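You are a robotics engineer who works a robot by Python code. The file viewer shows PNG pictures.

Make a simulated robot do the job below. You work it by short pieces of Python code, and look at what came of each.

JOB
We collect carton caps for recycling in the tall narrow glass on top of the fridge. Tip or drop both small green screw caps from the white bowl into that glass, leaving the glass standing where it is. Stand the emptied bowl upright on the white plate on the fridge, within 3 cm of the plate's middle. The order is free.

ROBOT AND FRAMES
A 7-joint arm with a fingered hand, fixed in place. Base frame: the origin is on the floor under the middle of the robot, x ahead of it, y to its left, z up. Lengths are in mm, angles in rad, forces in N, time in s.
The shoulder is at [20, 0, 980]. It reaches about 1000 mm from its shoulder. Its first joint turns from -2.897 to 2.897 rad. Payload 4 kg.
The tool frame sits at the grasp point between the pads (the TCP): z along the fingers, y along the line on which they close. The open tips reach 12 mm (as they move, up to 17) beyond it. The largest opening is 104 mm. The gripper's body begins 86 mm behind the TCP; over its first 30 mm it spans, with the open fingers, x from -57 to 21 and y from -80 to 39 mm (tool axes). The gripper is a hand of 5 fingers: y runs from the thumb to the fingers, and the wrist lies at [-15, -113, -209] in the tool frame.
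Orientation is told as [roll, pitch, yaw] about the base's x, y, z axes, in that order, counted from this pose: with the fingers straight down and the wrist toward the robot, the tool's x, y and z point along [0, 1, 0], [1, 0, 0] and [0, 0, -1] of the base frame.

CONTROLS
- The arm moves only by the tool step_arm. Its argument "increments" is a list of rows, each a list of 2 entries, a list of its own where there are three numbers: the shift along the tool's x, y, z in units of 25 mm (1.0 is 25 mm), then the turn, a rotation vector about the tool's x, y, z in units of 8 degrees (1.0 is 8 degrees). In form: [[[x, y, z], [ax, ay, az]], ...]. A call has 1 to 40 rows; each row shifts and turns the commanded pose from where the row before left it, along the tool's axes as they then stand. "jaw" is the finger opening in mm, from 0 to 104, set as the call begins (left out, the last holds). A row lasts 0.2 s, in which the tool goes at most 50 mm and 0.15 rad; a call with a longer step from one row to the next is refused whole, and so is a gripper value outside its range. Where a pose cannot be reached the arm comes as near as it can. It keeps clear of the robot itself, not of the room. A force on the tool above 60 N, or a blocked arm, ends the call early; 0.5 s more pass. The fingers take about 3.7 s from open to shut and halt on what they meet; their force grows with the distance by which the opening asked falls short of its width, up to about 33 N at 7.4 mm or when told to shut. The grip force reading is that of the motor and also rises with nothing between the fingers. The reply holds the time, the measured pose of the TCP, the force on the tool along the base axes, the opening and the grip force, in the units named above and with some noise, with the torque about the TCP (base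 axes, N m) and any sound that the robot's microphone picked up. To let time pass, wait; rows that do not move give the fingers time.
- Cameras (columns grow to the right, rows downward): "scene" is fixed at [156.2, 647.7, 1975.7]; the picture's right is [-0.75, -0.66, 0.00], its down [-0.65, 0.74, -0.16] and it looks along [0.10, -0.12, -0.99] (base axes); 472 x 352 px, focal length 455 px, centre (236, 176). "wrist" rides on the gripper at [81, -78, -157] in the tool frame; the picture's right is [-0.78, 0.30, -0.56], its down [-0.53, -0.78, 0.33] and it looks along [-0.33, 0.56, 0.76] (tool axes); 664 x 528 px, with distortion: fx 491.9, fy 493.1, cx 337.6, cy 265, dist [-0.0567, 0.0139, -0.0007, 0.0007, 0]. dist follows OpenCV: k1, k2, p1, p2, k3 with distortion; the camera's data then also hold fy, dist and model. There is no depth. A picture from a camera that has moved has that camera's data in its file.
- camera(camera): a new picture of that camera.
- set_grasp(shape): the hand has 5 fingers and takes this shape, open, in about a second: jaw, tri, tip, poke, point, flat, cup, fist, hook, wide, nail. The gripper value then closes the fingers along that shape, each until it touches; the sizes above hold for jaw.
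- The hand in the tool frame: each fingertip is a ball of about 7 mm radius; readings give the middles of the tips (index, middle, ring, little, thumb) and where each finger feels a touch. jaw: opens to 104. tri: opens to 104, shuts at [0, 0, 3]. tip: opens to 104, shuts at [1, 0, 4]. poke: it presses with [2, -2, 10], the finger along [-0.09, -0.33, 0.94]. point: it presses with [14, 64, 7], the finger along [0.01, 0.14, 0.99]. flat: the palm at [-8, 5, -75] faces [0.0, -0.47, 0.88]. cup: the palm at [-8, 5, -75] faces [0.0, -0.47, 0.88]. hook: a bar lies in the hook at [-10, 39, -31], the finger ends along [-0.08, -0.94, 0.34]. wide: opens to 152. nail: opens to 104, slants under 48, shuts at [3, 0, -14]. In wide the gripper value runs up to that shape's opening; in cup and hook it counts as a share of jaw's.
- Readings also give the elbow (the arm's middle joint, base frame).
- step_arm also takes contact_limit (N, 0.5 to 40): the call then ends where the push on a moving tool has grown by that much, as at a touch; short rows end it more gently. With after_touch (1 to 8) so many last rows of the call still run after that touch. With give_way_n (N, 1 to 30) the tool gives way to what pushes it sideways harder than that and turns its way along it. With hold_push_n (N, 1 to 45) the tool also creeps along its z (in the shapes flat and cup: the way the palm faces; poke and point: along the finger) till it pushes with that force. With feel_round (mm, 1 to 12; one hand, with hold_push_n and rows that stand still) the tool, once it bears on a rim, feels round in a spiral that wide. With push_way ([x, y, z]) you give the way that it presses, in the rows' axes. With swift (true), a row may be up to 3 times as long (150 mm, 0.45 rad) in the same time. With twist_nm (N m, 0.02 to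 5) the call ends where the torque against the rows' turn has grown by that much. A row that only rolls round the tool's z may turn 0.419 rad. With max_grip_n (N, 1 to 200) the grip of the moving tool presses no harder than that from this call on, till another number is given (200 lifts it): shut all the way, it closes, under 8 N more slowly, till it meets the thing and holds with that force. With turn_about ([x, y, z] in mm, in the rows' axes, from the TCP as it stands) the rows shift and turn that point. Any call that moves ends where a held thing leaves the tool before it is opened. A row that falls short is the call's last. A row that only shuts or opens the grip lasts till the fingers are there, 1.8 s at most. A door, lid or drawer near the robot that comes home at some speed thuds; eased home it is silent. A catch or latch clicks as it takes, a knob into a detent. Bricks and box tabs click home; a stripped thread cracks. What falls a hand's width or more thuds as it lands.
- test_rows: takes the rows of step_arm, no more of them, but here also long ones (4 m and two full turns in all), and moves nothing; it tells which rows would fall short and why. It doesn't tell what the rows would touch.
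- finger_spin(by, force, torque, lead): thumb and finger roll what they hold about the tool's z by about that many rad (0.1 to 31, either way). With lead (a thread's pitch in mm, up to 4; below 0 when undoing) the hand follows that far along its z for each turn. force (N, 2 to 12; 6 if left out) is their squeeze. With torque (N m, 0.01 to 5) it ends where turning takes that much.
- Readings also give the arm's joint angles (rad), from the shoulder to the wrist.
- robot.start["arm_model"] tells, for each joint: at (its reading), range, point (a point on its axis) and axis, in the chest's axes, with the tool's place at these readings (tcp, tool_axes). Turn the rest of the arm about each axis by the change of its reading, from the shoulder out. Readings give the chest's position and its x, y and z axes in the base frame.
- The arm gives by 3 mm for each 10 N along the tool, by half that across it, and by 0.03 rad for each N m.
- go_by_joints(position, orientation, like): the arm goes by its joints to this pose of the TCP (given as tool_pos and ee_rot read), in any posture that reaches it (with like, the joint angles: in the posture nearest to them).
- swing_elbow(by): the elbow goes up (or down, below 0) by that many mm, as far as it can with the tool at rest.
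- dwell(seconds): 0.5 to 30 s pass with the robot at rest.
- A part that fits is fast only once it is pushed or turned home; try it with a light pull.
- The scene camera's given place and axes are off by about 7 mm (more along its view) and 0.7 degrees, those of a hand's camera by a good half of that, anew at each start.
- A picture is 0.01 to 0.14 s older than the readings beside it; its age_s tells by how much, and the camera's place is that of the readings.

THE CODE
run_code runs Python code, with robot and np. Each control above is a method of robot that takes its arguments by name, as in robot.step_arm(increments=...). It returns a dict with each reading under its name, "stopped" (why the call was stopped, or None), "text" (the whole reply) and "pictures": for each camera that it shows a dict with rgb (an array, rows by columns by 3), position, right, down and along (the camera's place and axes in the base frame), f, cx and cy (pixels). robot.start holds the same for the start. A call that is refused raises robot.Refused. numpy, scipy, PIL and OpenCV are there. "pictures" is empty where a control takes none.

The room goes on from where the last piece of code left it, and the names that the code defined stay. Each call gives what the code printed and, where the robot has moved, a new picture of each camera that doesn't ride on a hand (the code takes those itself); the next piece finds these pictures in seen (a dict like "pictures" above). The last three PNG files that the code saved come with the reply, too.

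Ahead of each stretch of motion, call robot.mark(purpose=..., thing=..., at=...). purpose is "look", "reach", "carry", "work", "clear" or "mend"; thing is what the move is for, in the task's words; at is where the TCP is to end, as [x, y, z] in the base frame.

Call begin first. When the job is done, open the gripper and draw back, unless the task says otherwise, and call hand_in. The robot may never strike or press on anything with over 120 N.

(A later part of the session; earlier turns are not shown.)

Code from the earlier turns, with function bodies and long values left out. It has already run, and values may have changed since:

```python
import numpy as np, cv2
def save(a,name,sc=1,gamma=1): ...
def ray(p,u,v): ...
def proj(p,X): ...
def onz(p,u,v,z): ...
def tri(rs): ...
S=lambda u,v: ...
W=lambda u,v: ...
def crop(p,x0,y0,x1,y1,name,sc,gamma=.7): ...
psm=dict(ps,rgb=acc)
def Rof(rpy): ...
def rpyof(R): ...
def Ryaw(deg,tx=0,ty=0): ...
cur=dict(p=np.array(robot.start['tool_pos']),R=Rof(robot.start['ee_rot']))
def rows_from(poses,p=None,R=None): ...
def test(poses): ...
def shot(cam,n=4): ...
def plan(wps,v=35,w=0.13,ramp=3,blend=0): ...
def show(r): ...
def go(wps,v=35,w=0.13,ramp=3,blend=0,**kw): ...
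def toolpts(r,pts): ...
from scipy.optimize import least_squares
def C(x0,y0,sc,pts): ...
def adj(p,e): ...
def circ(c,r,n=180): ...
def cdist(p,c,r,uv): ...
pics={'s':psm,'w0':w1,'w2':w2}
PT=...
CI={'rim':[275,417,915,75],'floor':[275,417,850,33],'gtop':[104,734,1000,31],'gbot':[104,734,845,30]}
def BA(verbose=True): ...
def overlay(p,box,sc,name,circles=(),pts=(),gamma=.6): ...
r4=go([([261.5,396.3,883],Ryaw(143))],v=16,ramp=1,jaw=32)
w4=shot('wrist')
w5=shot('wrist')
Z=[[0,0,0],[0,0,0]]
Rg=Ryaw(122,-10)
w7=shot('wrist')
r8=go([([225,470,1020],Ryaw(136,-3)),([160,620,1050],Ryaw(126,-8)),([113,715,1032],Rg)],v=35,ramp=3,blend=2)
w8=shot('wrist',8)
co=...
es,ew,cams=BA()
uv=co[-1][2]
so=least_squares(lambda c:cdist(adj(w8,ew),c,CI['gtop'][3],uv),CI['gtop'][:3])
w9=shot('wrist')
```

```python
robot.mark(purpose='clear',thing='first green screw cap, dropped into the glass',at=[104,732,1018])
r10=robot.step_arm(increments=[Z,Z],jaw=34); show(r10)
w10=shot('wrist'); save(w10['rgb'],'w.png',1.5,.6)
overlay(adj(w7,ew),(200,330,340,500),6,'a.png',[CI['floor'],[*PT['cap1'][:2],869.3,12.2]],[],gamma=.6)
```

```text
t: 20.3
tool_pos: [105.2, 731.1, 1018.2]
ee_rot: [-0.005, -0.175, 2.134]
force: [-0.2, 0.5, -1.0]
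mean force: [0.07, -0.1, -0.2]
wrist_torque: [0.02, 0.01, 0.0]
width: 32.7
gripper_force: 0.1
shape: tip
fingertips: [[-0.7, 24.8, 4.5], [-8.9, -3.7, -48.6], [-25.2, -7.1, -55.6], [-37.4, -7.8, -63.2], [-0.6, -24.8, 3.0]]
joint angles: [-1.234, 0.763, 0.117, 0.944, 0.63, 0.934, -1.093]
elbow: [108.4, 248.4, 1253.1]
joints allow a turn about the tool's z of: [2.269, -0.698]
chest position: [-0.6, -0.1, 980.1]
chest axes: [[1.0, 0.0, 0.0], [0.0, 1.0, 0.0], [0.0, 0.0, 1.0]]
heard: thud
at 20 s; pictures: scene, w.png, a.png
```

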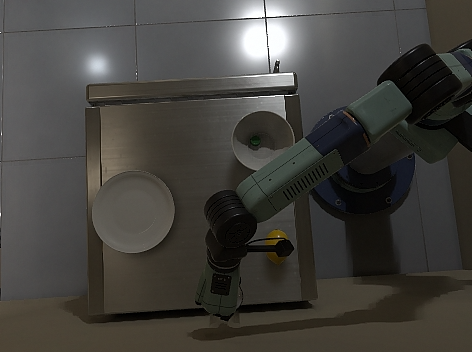

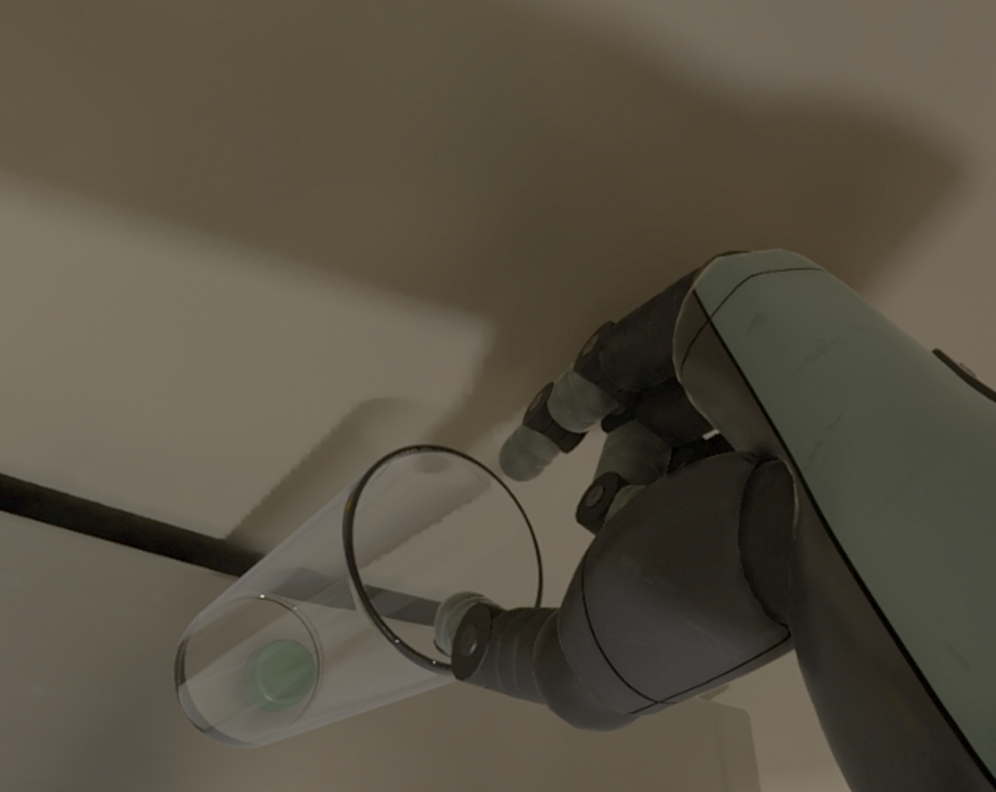

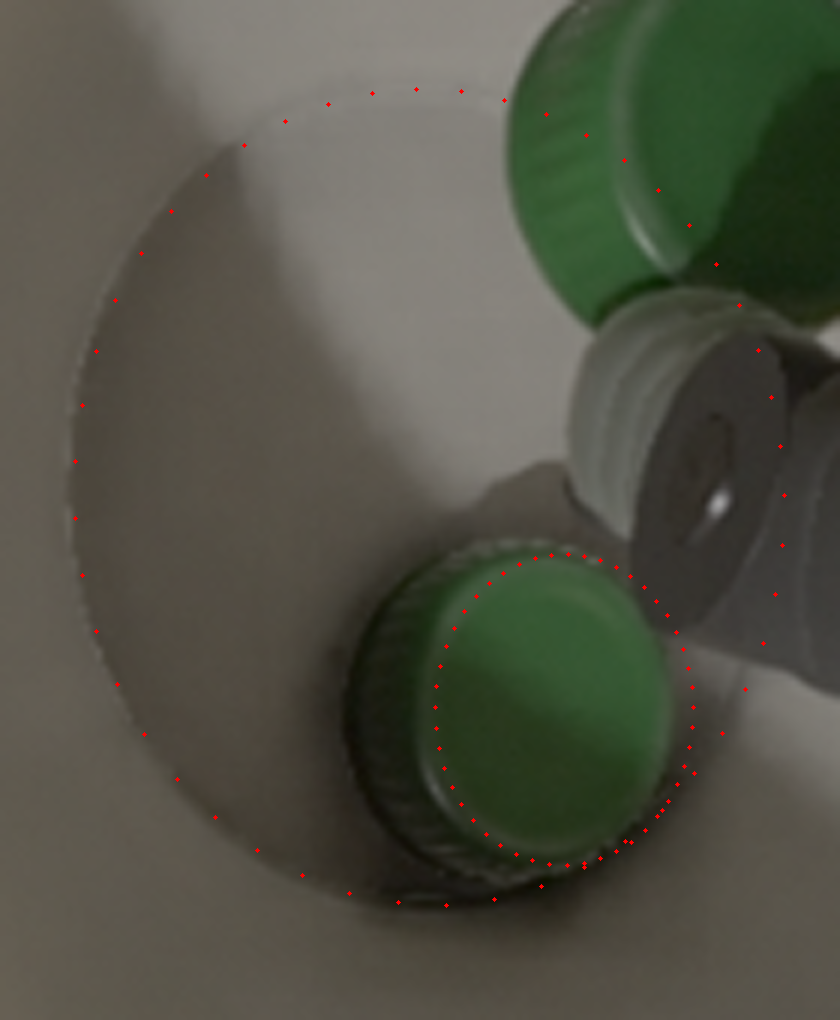

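```python
robot.mark(purpose='reach',thing='second green screw cap in the white bowl',at=[291,413,871])
Rc=Ryaw(93,0,-17)
wp=[([130,690,1040],Ryaw(120,-9,-1)),([240,500,1010],Ryaw(100,-2,-13)),([287,415,965],Rc),([290,413.5,905],Rc)]
t=robot.test_rows(increments=rows_from(plan(wp,35,.13,3,1.2)))['text']; print(t)
if 'every row is in reach' in t:
    r11=go(wp,v=35,ramp=3,blend=1.2)
    w11=shot('wrist',8)
    overlay(adj(w11,ew),(170,170,530,528),3,'a.png',[CI['floor'],CI['rim'],[292,413.3,869.3,12.2]],[],gamma=.6)
```

```text
every row is in reach
fingertips at the last pose, as now bent (base frame): [[292.0, 438.0, 902.0], [286.0, 409.0, 954.0], [300.0, 407.0, 966.0], [310.0, 406.0, 977.0], [295.0, 389.0, 903.0]]
16 rows
t: 24.0
tool_pos: [292.3, 412.6, 904.9]
ee_rot: [-0.298, 0.003, 1.632]
force: [1.2, -0.3, -0.3]
wrist_torque: [-0.01, 0.03, 0.01]
width: 33.0
gripper_force: 0.1
shape: tip
fingertips: [[0.7, 24.4, 3.5], [-7.9, -3.7, -47.4], [-24.9, -7.3, -54.7], [-35.5, -8.2, -62.5], [-0.6, -24.8, 3.0]]
joint angles: [-0.911, 0.222, -0.007, 2.035, 0.82, 0.312, -1.545]
elbow: [70.8, 68.2, 1351.3]
joints allow a turn about the tool's z of: [0.349, -3.142]
chest position: [-0.6, -0.1, 980.1]
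chest axes: [[1.0, 0.0, 0.0], [0.0, 1.0, 0.0], [0.0, 0.0, 1.0]]
at 24 s; pictures: scene, a.png
```

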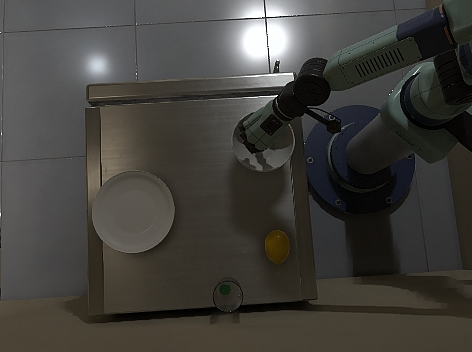

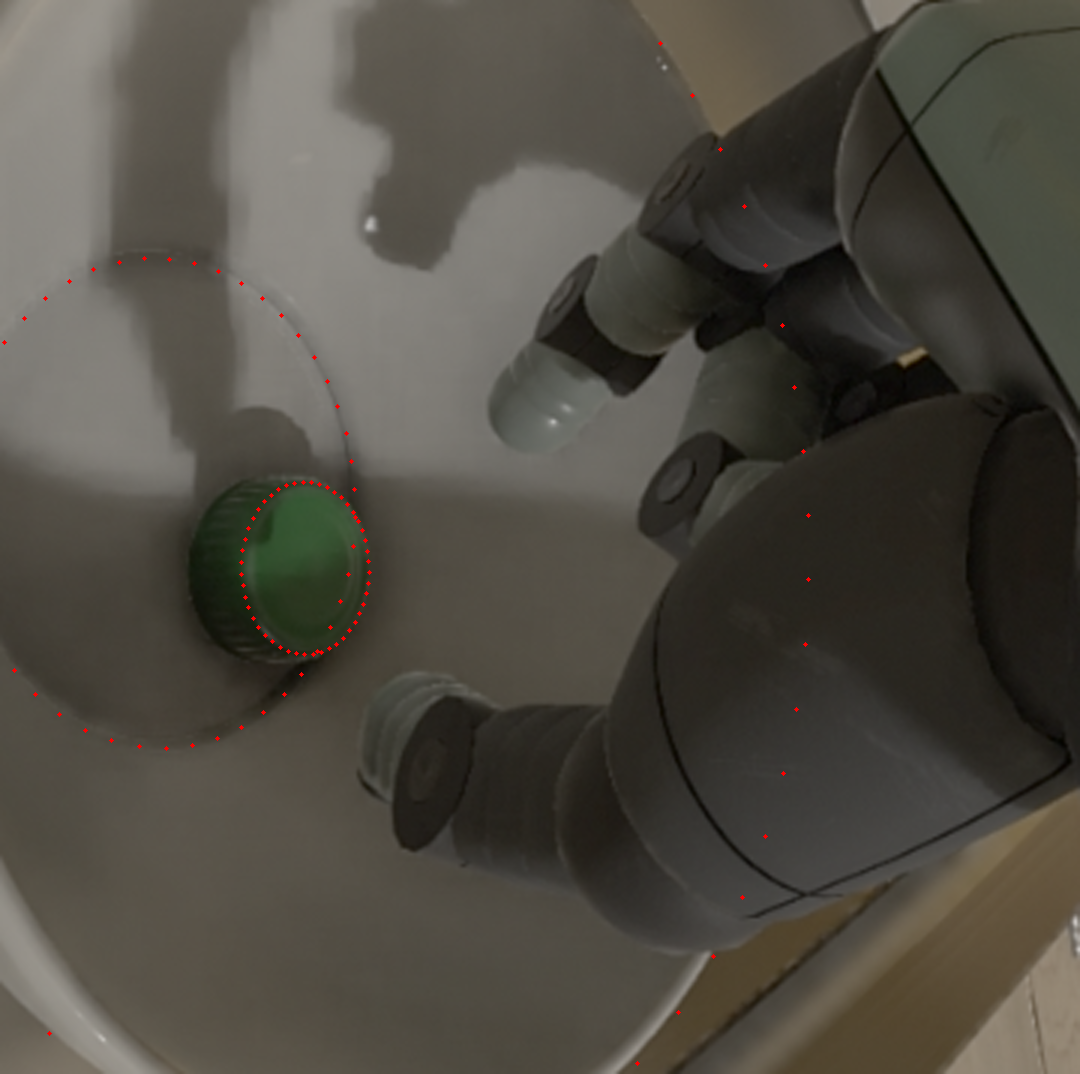

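```python
r12=go([([289.2,414,883],Rc)],v=12,ramp=1)
cur['p']=np.array(r12['tool_pos'])
r12=go([([290.7,413.6,878],Rc),([290.7,413.6,866],Rc)],v=2.5,ramp=0,contact_limit=2.5)
w12=shot('wrist')
overlay(adj(w12,ew),(220,250,420,480),5,'a.png',[[292,413.3,869.3,12.2]],[*toolpts(r12,r12['fingertips'])],gamma=.5)
```

```text
3 rows
t: 25.1
tool_pos: [291.7, 413.8, 883.2]
ee_rot: [-0.295, 0.003, 1.631]
force: [-0.7, -0.2, -0.3]
wrist_torque: [0.03, -0.01, 0.02]
width: 33.0
gripper_force: 0.1
shape: tip
fingertips: [[0.7, 24.4, 3.5], [-7.9, -3.7, -47.4], [-24.9, -7.3, -54.7], [-35.5, -8.2, -62.5], [-0.6, -24.8, 3.0]]
joint angles: [-0.852, 0.265, 0.065, 2.054, 0.93, 0.26, -1.665]
elbow: [84.5, 73.0, 1347.5]
joints allow a turn about the tool's z of: [6.283, -3.316]
chest position: [-0.6, -0.1, 980.1]
chest axes: [[1.0, 0.0, 0.0], [0.0, 1.0, 0.0], [0.0, 0.0, 1.0]]
7 rows
t: 27.0
tool_pos: [290.1, 413.7, 872.3]
ee_rot: [-0.295, 0.003, 1.631]
force: [-0.9, 0.2, -0.1]
wrist_torque: [0.0, -0.04, 0.0]
width: 33.1
gripper_force: 0.2
shape: tip
fingertips: [[0.7, 24.4, 3.5], [-7.9, -3.7, -47.4], [-24.9, -7.3, -54.7], [-35.5, -8.2, -62.5], [-0.6, -24.8, 3.0]]
touch: [-, -, -, -, [-6.2, -27.3, 10.9]]
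joint angles: [-0.806, 0.288, 0.119, 2.065, 0.995, 0.227, -1.74]
elbow: [93.9, 78.6, 1342.0]
joints allow a turn about the tool's z of: [6.283, -3.316]
chest position: [-0.6, -0.1, 980.1]
chest axes: [[1.0, 0.0, 0.0], [0.0, 1.0, 0.0], [0.0, 0.0, 1.0]]
stopped in row 7: the force on the tool changed by as much as was asked; the commanded pose now lies on the row's line, as far along as the tool got
at 27 s; pictures: scene, a.png
```

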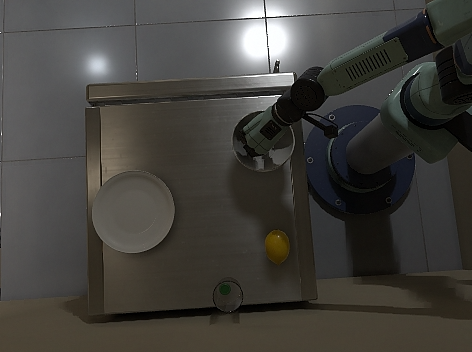

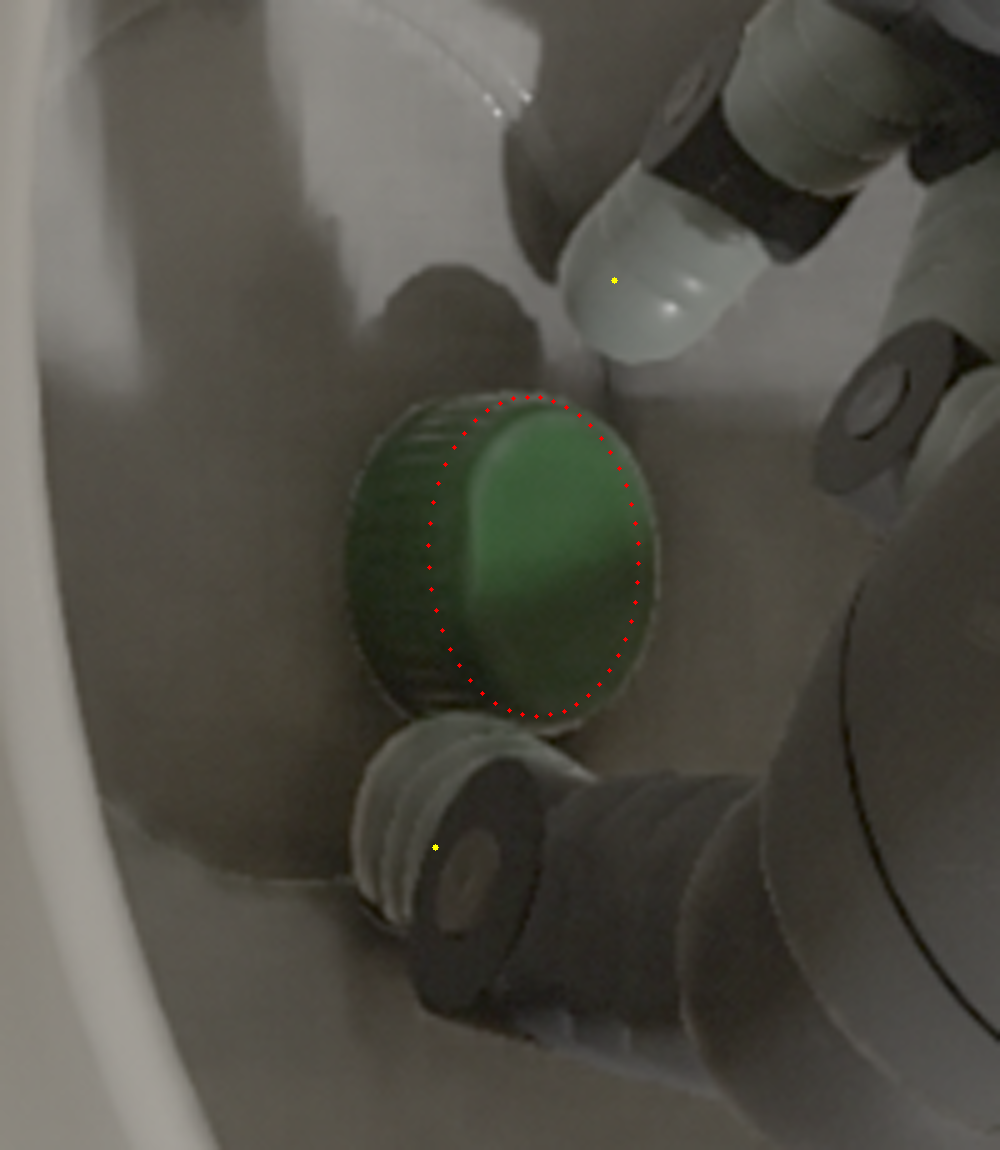

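```python
d=(cur['R'].T@np.array([0.15,0,-.6])/25).tolist()
r13=robot.step_arm(increments=[Z,[d,[0,0,0]],[d,[0,0,0]],[d,[0,0,0]],Z,Z],jaw=0,max_grip_n=6); show(r13)
cur['p']=np.array(r13['tool_pos'])
w13=shot('wrist')
overlay(adj(w13,ew),(220,250,420,480),5,'a.png',[],[*toolpts(r13,r13['fingertips'])],gamma=.5)
```

```text
t: 28.9
tool_pos: [290.3, 413.6, 871.2]
ee_rot: [-0.295, 0.003, 1.631]
force: [-0.3, -0.5, 0.8]
mean force: [0.01, -0.15, 0.78]
wrist_torque: [-0.01, -0.02, -0.03]
width: 22.7
gripper_force: 5.9
shape: tip
fingertips: [[0.6, 16.1, 3.5], [-7.9, -2.7, -58.4], [-24.8, -6.1, -63.3], [-35.2, -6.6, -70.0], [-0.6, -19.9, 2.8]]
touch: [[-0.2, 11.1, 4.2], -, -, -, [-1.2, -15.4, 3.3]]
joint angles: [-0.803, 0.29, 0.124, 2.066, 1.0, 0.225, -1.745]
elbow: [93.9, 78.6, 1342.0]
joints allow a turn about the tool's z of: [6.283, -3.316]
chest position: [-0.6, -0.1, 980.1]
chest axes: [[1.0, 0.0, 0.0], [0.0, 1.0, 0.0], [0.0, 0.0, 1.0]]
at 29 s; pictures: scene, a.png
```

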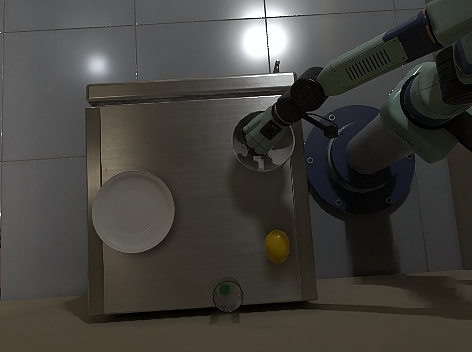

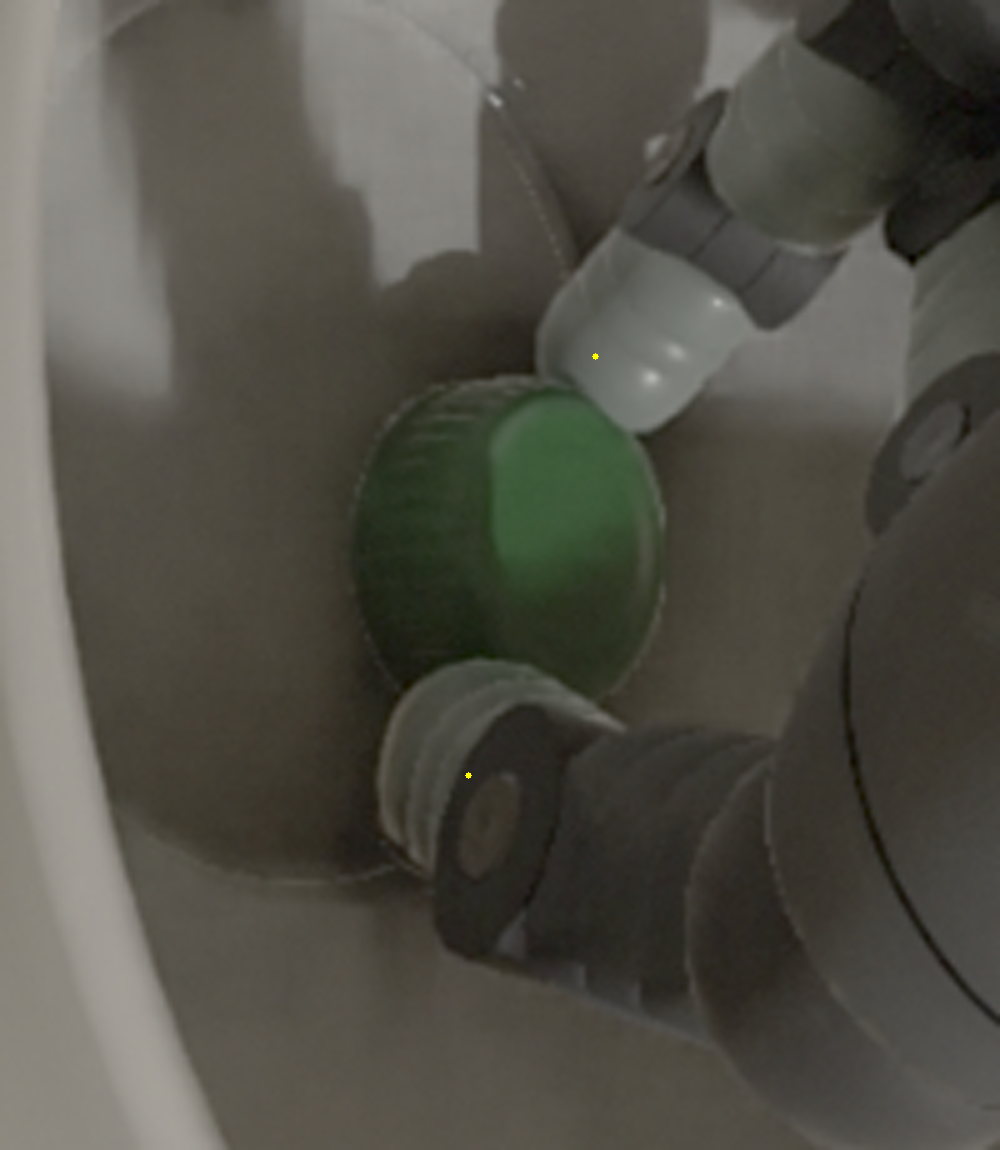

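```python
robot.mark(purpose='carry',thing='second green screw cap, to the glass',at=[104,732,1019])
wp=[([284,415,955],Rc),([235,490,1025],Ryaw(101,-3,-12)),([150,650,1055],Ryaw(117,-9,-2)),([112,722,1040],Rg),([106,732.5,1020],Rg)]
t=robot.test_rows(increments=rows_from(plan(wp,33,.13,5,1.0)))['text']; print(t)
if 'every row is in reach' in t:
    r14=go(wp,v=33,ramp=5,blend=1.0)
    w14=shot('wrist',6)
    overlay(adj(w14,ew),(100,150,450,520),3,'a.png',[CI['gtop']],[],gamma=.6)
```

```text
every row is in reach
fingertips at the last pose, as now bent (base frame): [[98.0, 748.0, 1020.0], [121.0, 726.0, 1077.0], [138.0, 731.0, 1083.0], [148.0, 735.0, 1088.0], [118.0, 717.0, 1014.0]]
20 rows
t: 33.5
tool_pos: [107.5, 732.2, 1021.1]
ee_rot: [-0.002, -0.179, 2.128]
force: [-0.1, -0.3, -0.6]
wrist_torque: [0.0, 0.0, 0.01]
width: 22.7
gripper_force: 5.8
shape: tip
fingertips: [[0.6, 16.1, 3.5], [-8.8, -3.2, -59.1], [-25.1, -5.3, -66.2], [-37.6, -4.7, -70.6], [-0.6, -19.9, 2.8]]
touch: [[-0.6, 11.7, 4.5], -, -, -, [-0.5, -14.8, 4.0]]
joint angles: [-1.243, 0.763, 0.098, 0.937, 0.646, 0.937, -1.089]
elbow: [103.2, 251.8, 1256.6]
joints allow a turn about the tool's z of: [2.269, -0.698]
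chest position: [-0.6, -0.1, 980.1]
chest axes: [[1.0, 0.0, 0.0], [0.0, 1.0, 0.0], [0.0, 0.0, 1.0]]
at 33 s; pictures: scene, a.png
```

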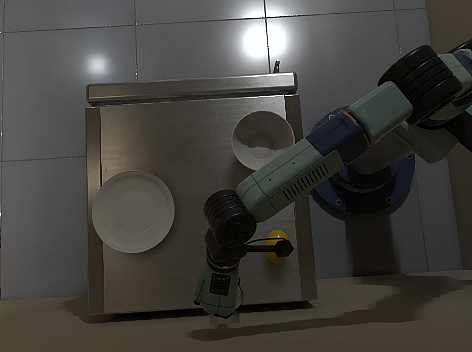

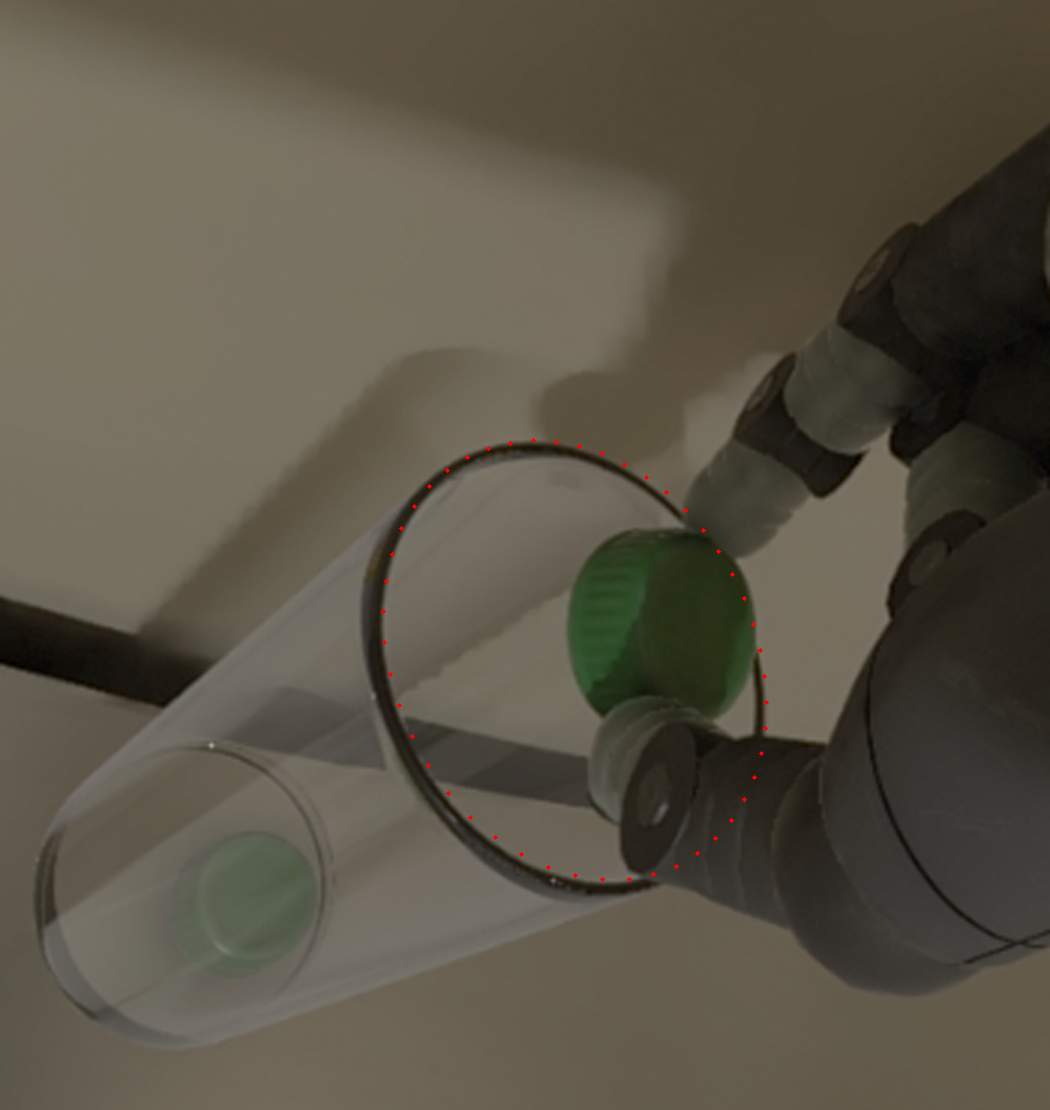

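```python
cur['p']=np.array(r14['tool_pos'])
r15=go([([103.5,732,1019],Rg)],v=12,ramp=0)
robot.mark(purpose='clear',thing='second green screw cap, dropped into the glass',at=[104,732,1019])
r15=robot.step_arm(increments=[Z,Z],jaw=36); show(r15)
w15=shot('wrist'); save(w15['rgb'],'w.png',1.5,.6)
crop(psm,85,160,185,262,'a.png',9,.8)
```

```text
1 rows
t: 34.1
tool_pos: [102.9, 733.8, 1018.1]
ee_rot: [-0.002, -0.179, 2.128]
force: [-0.1, 0.3, 0.7]
wrist_torque: [-0.01, -0.02, -0.02]
width: 22.7
gripper_force: 6.1
shape: tip
fingertips: [[0.6, 16.1, 3.5], [-8.8, -3.2, -59.1], [-25.1, -5.3, -66.2], [-37.6, -4.7, -70.6], [-0.6, -19.9, 2.8]]
touch: [[-0.6, 11.9, 3.8], -, -, -, [0.1, -15.4, 4.4]]
joint angles: [-1.246, 0.761, 0.099, 0.948, 0.644, 0.927, -1.089]
elbow: [102.6, 248.0, 1252.4]
joints allow a turn about the tool's z of: [2.269, -0.698]
chest position: [-0.6, -0.1, 980.1]
chest axes: [[1.0, 0.0, 0.0], [0.0, 1.0, 0.0], [0.0, 0.0, 1.0]]
t: 35.7
tool_pos: [102.8, 733.8, 1018.0]
ee_rot: [-0.004, -0.179, 2.128]
force: [0.1, -0.1, 0.2]
mean force: [0.17, 0.02, 0.23]
wrist_torque: [-0.01, 0.01, 0.0]
width: 36.0
gripper_force: 0.0
shape: tip
fingertips: [[0.3, 25.1, 3.7], [-9.7, -4.9, -47.3], [-24.6, -6.6, -56.9], [-36.9, -8.5, -62.1], [-0.4, -26.2, 3.2]]
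joint angles: [-1.248, 0.761, 0.099, 0.948, 0.644, 0.927, -1.089]
elbow: [102.6, 248.0, 1252.4]
joints allow a turn about the tool's z of: [2.269, -0.698]
chest position: [-0.6, -0.1, 980.1]
chest axes: [[1.0, 0.0, 0.0], [0.0, 1.0, 0.0], [0.0, 0.0, 1.0]]
heard: thud
at 36 s; pictures: scene, w.png, a.png
```

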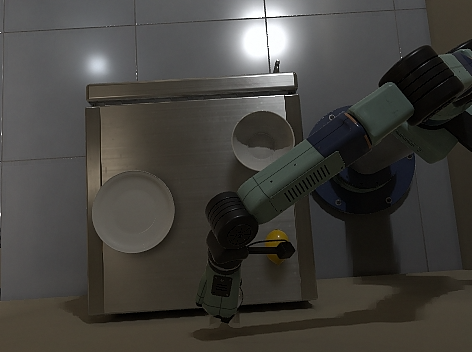

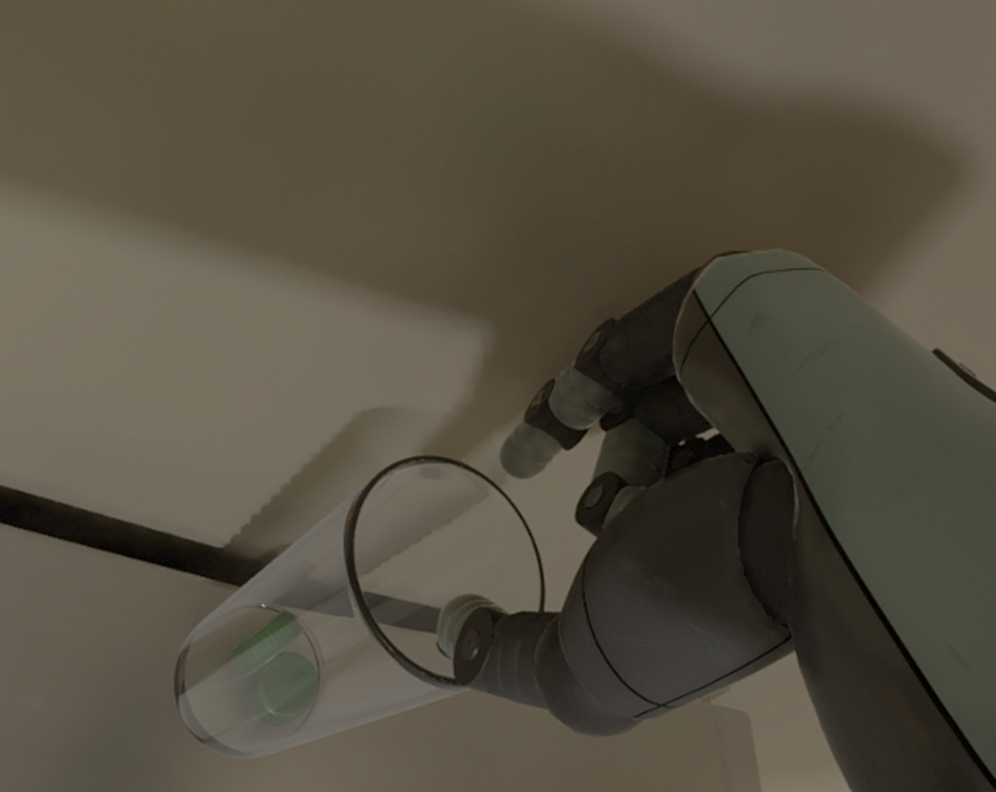

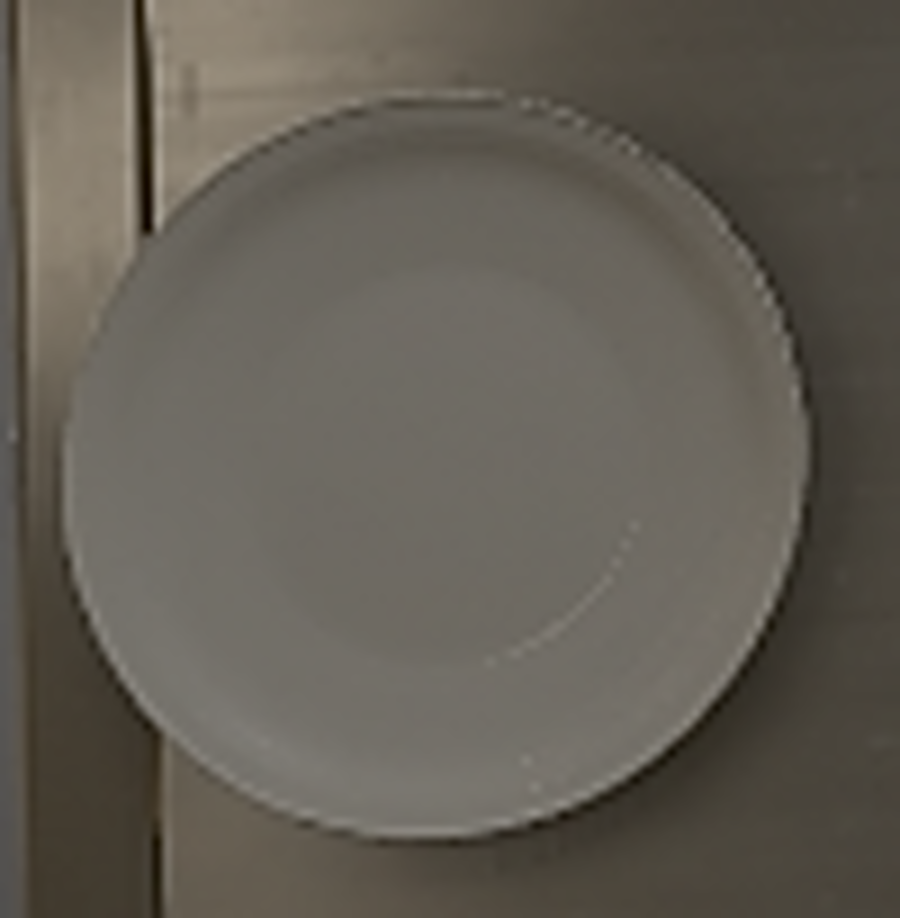

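```python
sc_=adj(psm,es)
uvp=C(85,160,9,[(440,92),(62,480),(810,440),(420,840),(150,238),(160,728),(700,188),(700,715)])
def fitc(p,uv,z,x0):
    so=least_squares(lambda c:cdist(p,[c[0],c[1],z],c[2],uv),x0); return so.x,np.abs(so.fun).max()
for z in (862,870,878): print(z,fitc(sc_,uvp,z,[403,747,100]))
print(fitc(sc_,C(85,160,9,[(450,262),(490,663),(570,620),(635,527),(250,480),(640,420)]),853,[403,747,50]))
bc=np.array([272.8,412.9])
for nm,p,uv in [('w4',w4,C(220,250,5,[(42,600),(75,330),(70,850)])),('w5',w5,C(220,250,5,[(74,560),(100,300),(105,850)]))]:
    for q in uv:
        print(nm,[ (z,round(float(np.linalg.norm(onz(adj(p,ew),*q,z)[:2]-bc)),1)) for z in (918,908,898,888,878)])
# finger joints in the tool frame (side faces near x=+8)
def tooluv(p,r,uv,x):
    o,d=ray(adj(p,ew),*uv); R=Rof(r['ee_rot']); o=R.T@(o-r['tool_pos']); d=R.T@d; return o+d*(x-o[0])/d[0]
for nm,q,x in [('DIP',(688,92),8),('thumbIP',(482,880),10),('midDIP',(880,405),-1)]: print(nm,tooluv(w4,r4,C(220,250,5,q)[0],x))
def bowlpose(c,yaw,tilt=31,r=68,z=894,off=8):
    a=np.radians(yaw); u=np.array([np.cos(a),np.sin(a)]); x=np.array([-u[1],u[0]])
    return np.r_[c-r*u+off*x,z],Ryaw(yaw,-tilt)
up=lambda P,dz:(P[0]+[0,0,dz],P[1])
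for yaw in (110,125,140):
    B=bowlpose(bc,yaw); Pl=bowlpose(np.array([400,745]),yaw-20); print(yaw,B[0],Pl[0])
    test([([130,690,1045],Rg),up(B,110),B,up(B,70),up(Pl,70),up(Pl,5)])
```

```text
862 (array([402.443, 741.629, 101.095]), np.float64(0.40859194674018573))
870 (array([400.733, 740.973, 100.367]), np.float64(0.40859194799021076))
878 (array([399.023, 740.316,  99.639]), np.float64(0.40859194446352337))
(array([401.323, 741.392,  54.604]), np.float64(0.4401426015204884))
w4 [(918, 77.0), (908, 72.8), (898, 68.7), (888, 64.6), (878, 60.6)]
w4 [(918, 75.5), (908, 71.8), (898, 68.3), (888, 65.0), (878, 61.9)]
w4 [(918, 77.3), (908, 73.1), (898, 68.8), (888, 64.6), (878, 60.3)]
w5 [(918, 77.3), (908, 73.0), (898, 68.7), (888, 64.5), (878, 60.3)]
w5 [(918, 76.3), (908, 72.4), (898, 68.8), (888, 65.4), (878, 62.2)]
w5 [(918, 77.7), (908, 73.2), (898, 68.8), (888, 64.4), (878, 59.9)]
DIP [  8.     33.369 -10.799]
thumbIP [ 10.   -34.44 -23.7 ]
midDIP [ -1.      2.611 -35.23 ]
110 [288.54  346.265 894.   ] [392. 677. 894.]
every row is in reach
fingertips at the last pose, as now bent (base frame): [[392.0, 701.0, 908.0], [401.0, 649.0, 937.0], [417.0, 642.0, 943.0], [429.0, 638.0, 948.0], [392.0, 656.0, 883.0]]
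125 [305.25  352.609 894.   ] [409.872 677.246 894.   ]
every row is in reach
fingertips at the last pose, as now bent (base frame): [[404.0, 700.0, 908.0], [425.0, 653.0, 937.0], [443.0, 650.0, 943.0], [455.0, 649.0, 948.0], [415.0, 657.0, 883.0]]
140 [319.749 363.062 894.   ] [427.072 682.11  894.   ]
every row is in reach
fingertips at the last pose, as now bent (base frame): [[415.0, 703.0, 908.0], [449.0, 663.0, 937.0], [466.0, 664.0, 943.0], [478.0, 667.0, 948.0], [437.0, 664.0, 883.0]]
at 36 s; pictures: scene
```

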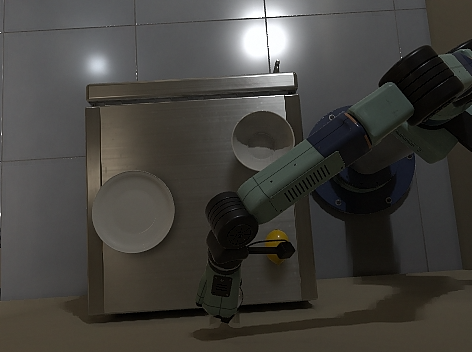

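```python
B=bowlpose(bc,125,31,64,894,8)
robot.mark(purpose='reach',thing='white bowl, by its rim',at=B[0].round().tolist())
H=bowlpose(bc,125,31,88,962,8)
wp=[([130,690,1042],Ryaw(122,-11)),([285,400,1020],Ryaw(125,-28)),H]
t=robot.test_rows(increments=rows_from(plan(wp,35,.13,3,1.2)))['text']; print(t)
if 'every row is in reach' in t:
    r16=go(wp,v=35,ramp=3,blend=1.2)
    r16=robot.set_grasp(shape='jaw'); show(r16)
    w16=shot('wrist',6)
    overlay(adj(w16,ew),(0,0,664,528),2,'a.png',[CI['rim'],CI['floor']],[],gamma=.6)
```

```text
every row is in reach
fingertips at the last pose, as now bent (base frame): [[302.0, 356.0, 970.0], [339.0, 319.0, 999.0], [356.0, 322.0, 1005.0], [368.0, 325.0, 1010.0], [327.0, 319.0, 945.0]]
17 rows
t: 39.6
tool_pos: [314.7, 335.2, 961.4]
ee_rot: [-0.004, -0.54, 2.179]
force: [0.1, 0.5, -0.3]
wrist_torque: [0.02, -0.01, -0.01]
width: 35.9
gripper_force: 0.0
shape: tip
fingertips: [[0.3, 25.1, 3.7], [-9.7, -4.9, -47.3], [-24.6, -6.6, -56.9], [-36.9, -8.5, -62.1], [-0.4, -26.2, 3.2]]
joint angles: [-0.304, 0.452, 0.108, 1.806, 1.11, 1.454, -2.267]
elbow: [177.2, 54.8, 1325.2]
joints allow a turn about the tool's z of: [1.571, -2.269]
chest position: [-0.6, -0.1, 980.1]
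chest axes: [[1.0, 0.0, 0.0], [0.0, 1.0, 0.0], [0.0, 0.0, 1.0]]
t: 40.5
tool_pos: [314.7, 335.3, 961.3]
ee_rot: [-0.004, -0.54, 2.179]
force: [0.8, 0.2, 0.7]
wrist_torque: [0.01, 0.02, -0.02]
width: 98.2
gripper_force: 0.0
shape: jaw
fingertips: [[5.9, 57.7, 2.6], [-10.9, 52.3, 3.7], [-27.2, 52.2, 1.4], [-42.9, 50.0, -16.3], [0.0, -58.4, 1.2]]
joint angles: [-0.304, 0.452, 0.108, 1.806, 1.108, 1.452, -2.265]
elbow: [177.2, 54.8, 1325.2]
chest position: [-0.6, -0.1, 980.1]
chest axes: [[1.0, 0.0, 0.0], [0.0, 1.0, 0.0], [0.0, 0.0, 1.0]]
at 41 s; pictures: scene, a.png
```

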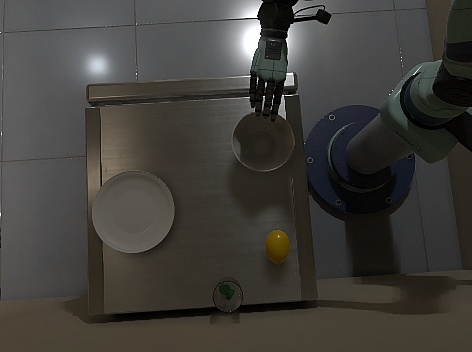

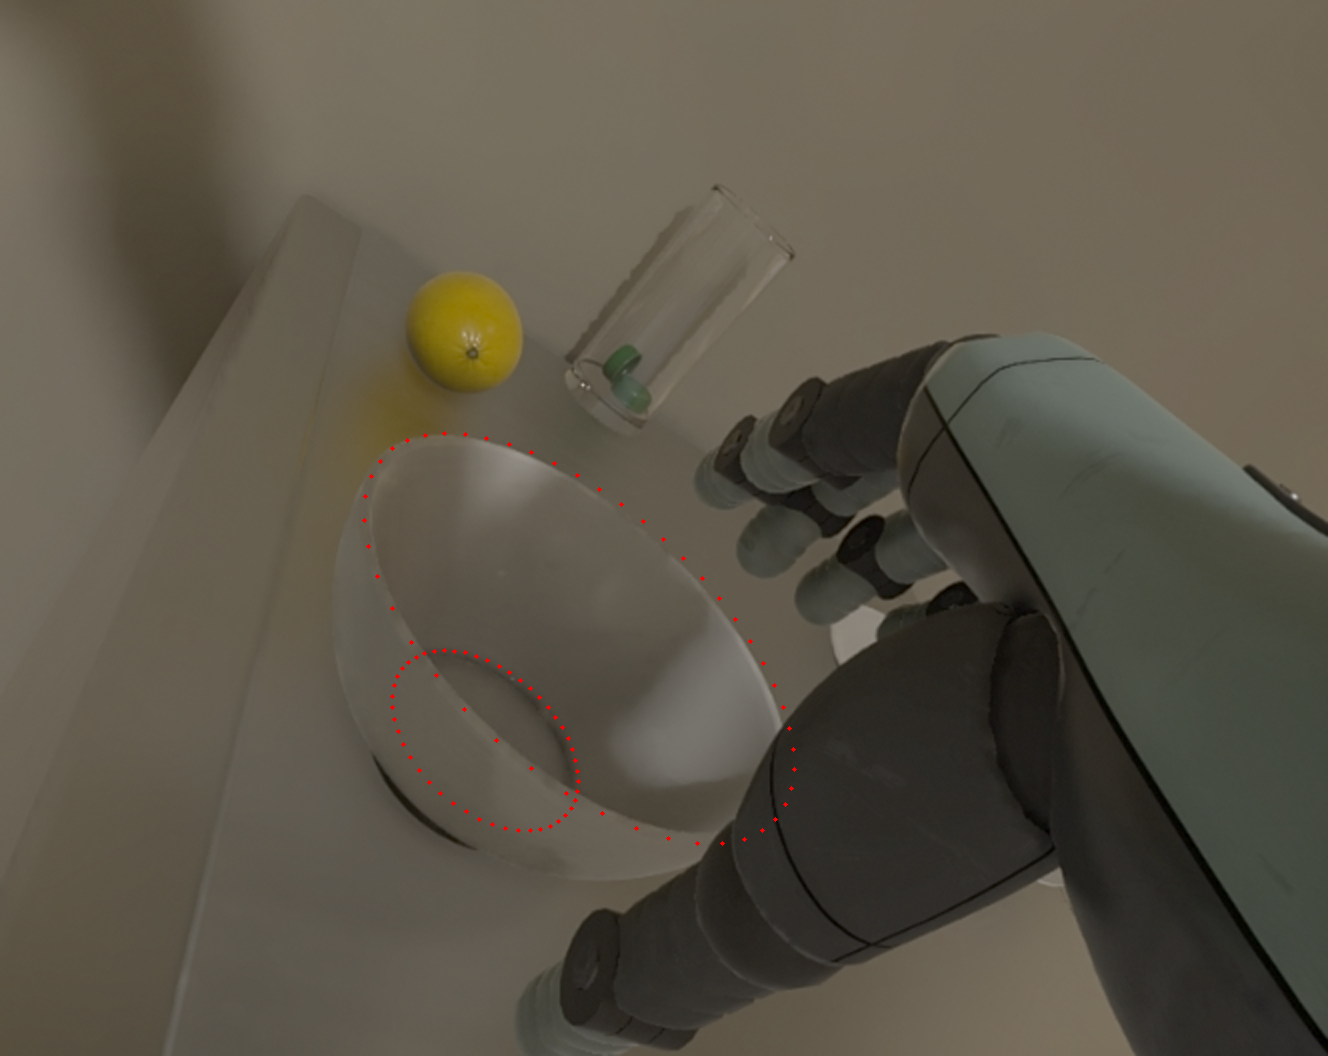

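```python
r17=go([B],v=11,ramp=2,jaw=42)
w17=shot('wrist',4)
overlay(adj(w17,ew),(0,0,664,528),2,'a.png',[CI['rim']],[],gamma=.6)
ft=toolpts(r17,r17['fingertips']); print(np.c_[np.linalg.norm(ft[:,:2]-bc,axis=1),ft[:,2]])
```

```text
9 rows
t: 42.8
tool_pos: [300.1, 355.9, 892.9]
ee_rot: [-0.004, -0.54, 2.179]
force: [-0.5, 0.4, -0.1]
wrist_torque: [0.03, -0.04, 0.01]
width: 42.3
gripper_force: 0.0
shape: jaw
fingertips: [[5.9, 27.5, 3.5], [-11.5, 27.9, 4.6], [-28.5, 29.4, 0.6], [-41.9, 30.6, -12.1], [-0.1, -29.3, 3.3]]
joint angles: [-0.332, 0.574, 0.141, 1.854, 1.145, 1.33, -2.398]
elbow: [212.7, 66.2, 1299.4]
joints allow a turn about the tool's z of: [1.571, -2.443]
chest position: [-0.6, -0.1, 980.1]
chest axes: [[1.0, 0.0, 0.0], [0.0, 1.0, 0.0], [0.0, 0.0, 1.0]]
[[ 40.312 904.017]
 [ 36.132 903.338]
 [ 41.215 907.599]
 [ 52.963 919.155]
 [ 86.399 875.006]]
at 43 s; pictures: scene, a.png
```

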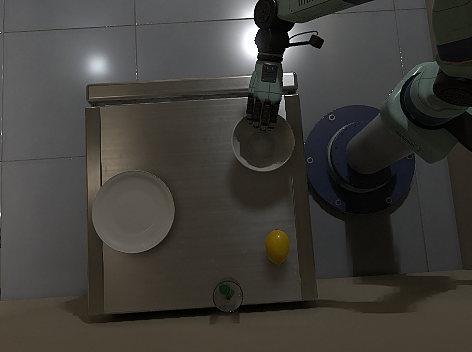

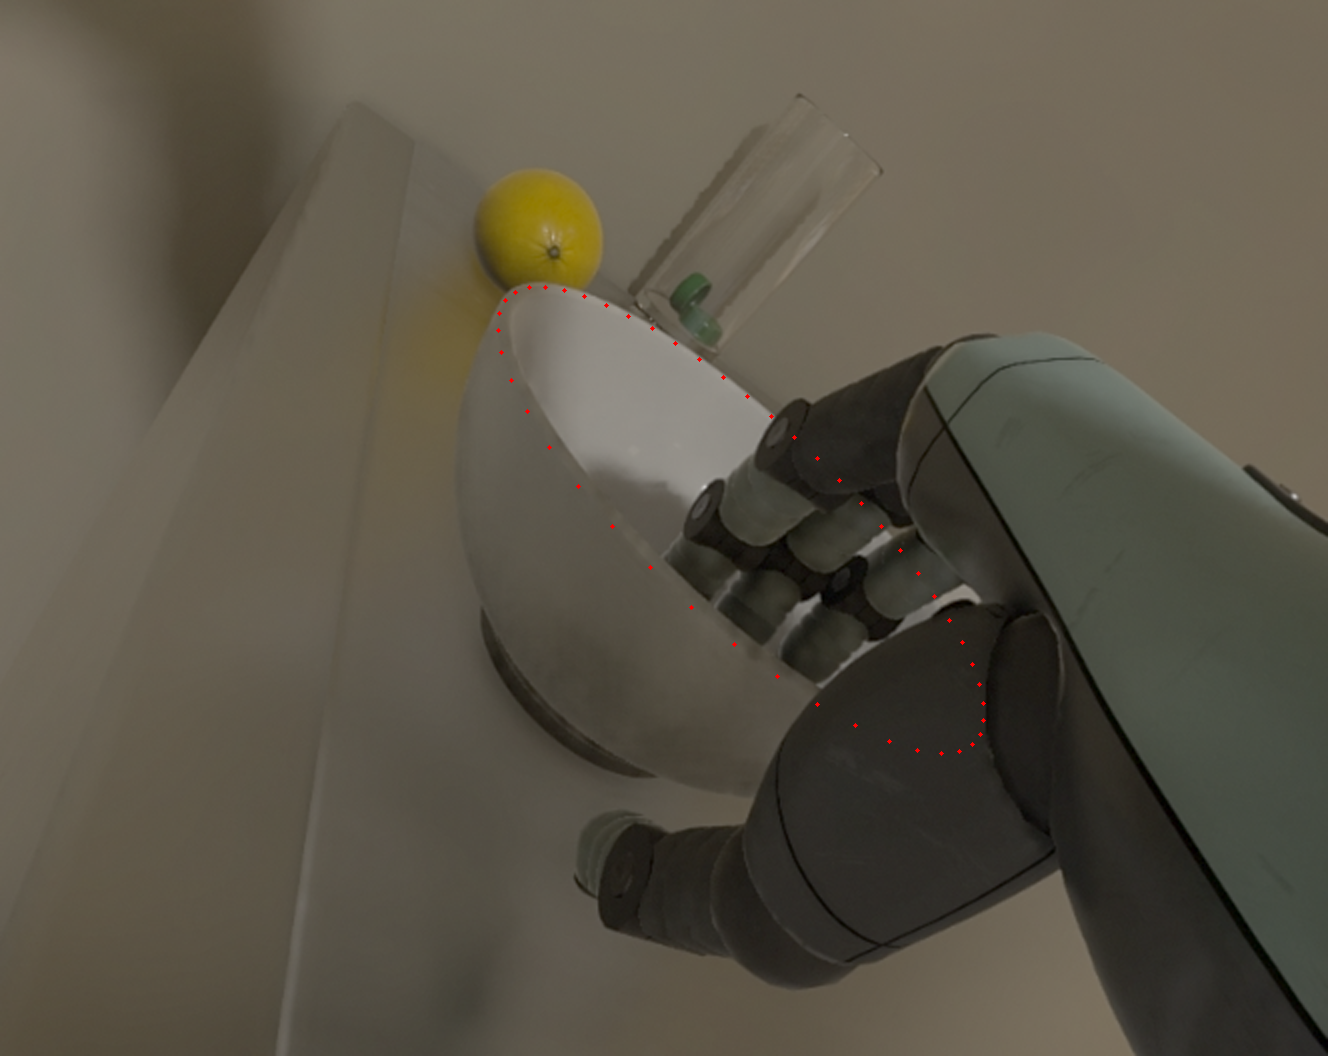

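```python
r18=robot.step_arm(increments=[Z,Z,Z],jaw=0,max_grip_n=28); show(r18)
w18=shot('wrist',4)
overlay(adj(w18,ew),(0,0,664,528),2,'a.png',[CI['rim']],[],gamma=.6)
ft=toolpts(r18,r18['fingertips']); print(np.c_[np.linalg.norm(ft[:,:2]-bc,axis=1),ft[:,2]])
```

```text
t: 45.6
tool_pos: [299.8, 356.0, 893.0]
ee_rot: [-0.005, -0.546, 2.185]
force: [-0.2, 0.1, 0.7]
mean force: [-0.59, 0.36, 0.32]
wrist_torque: [0.15, 0.01, 0.11]
width: 0.1
gripper_force: 28.3
shape: jaw
fingertips: [[5.2, 5.4, 2.6], [-12.4, 3.7, 2.5], [-26.9, 6.8, -0.3], [-42.9, 15.2, -13.5], [1.3, -8.2, 2.3]]
touch: [[6.2, 1.9, 1.6], [-14.2, -0.8, 3.9], [-26.8, 2.6, -2.4], [-45.5, 9.9, -13.6], [-0.6, -5.2, -2.7]]
joint angles: [-0.332, 0.576, 0.143, 1.854, 1.147, 1.332, -2.402]
elbow: [214.9, 69.9, 1299.3]
joints allow a turn about the tool's z of: [1.571, -2.443]
chest position: [-0.6, -0.1, 980.1]
chest axes: [[1.0, 0.0, 0.0], [0.0, 1.0, 0.0], [0.0, 0.0, 1.0]]
[[ 58.296 893.56 ]
 [ 57.657 892.838]
 [ 58.745 896.902]
 [ 64.717 912.613]
 [ 68.926 886.771]]
at 46 s; pictures: scene, a.png
```

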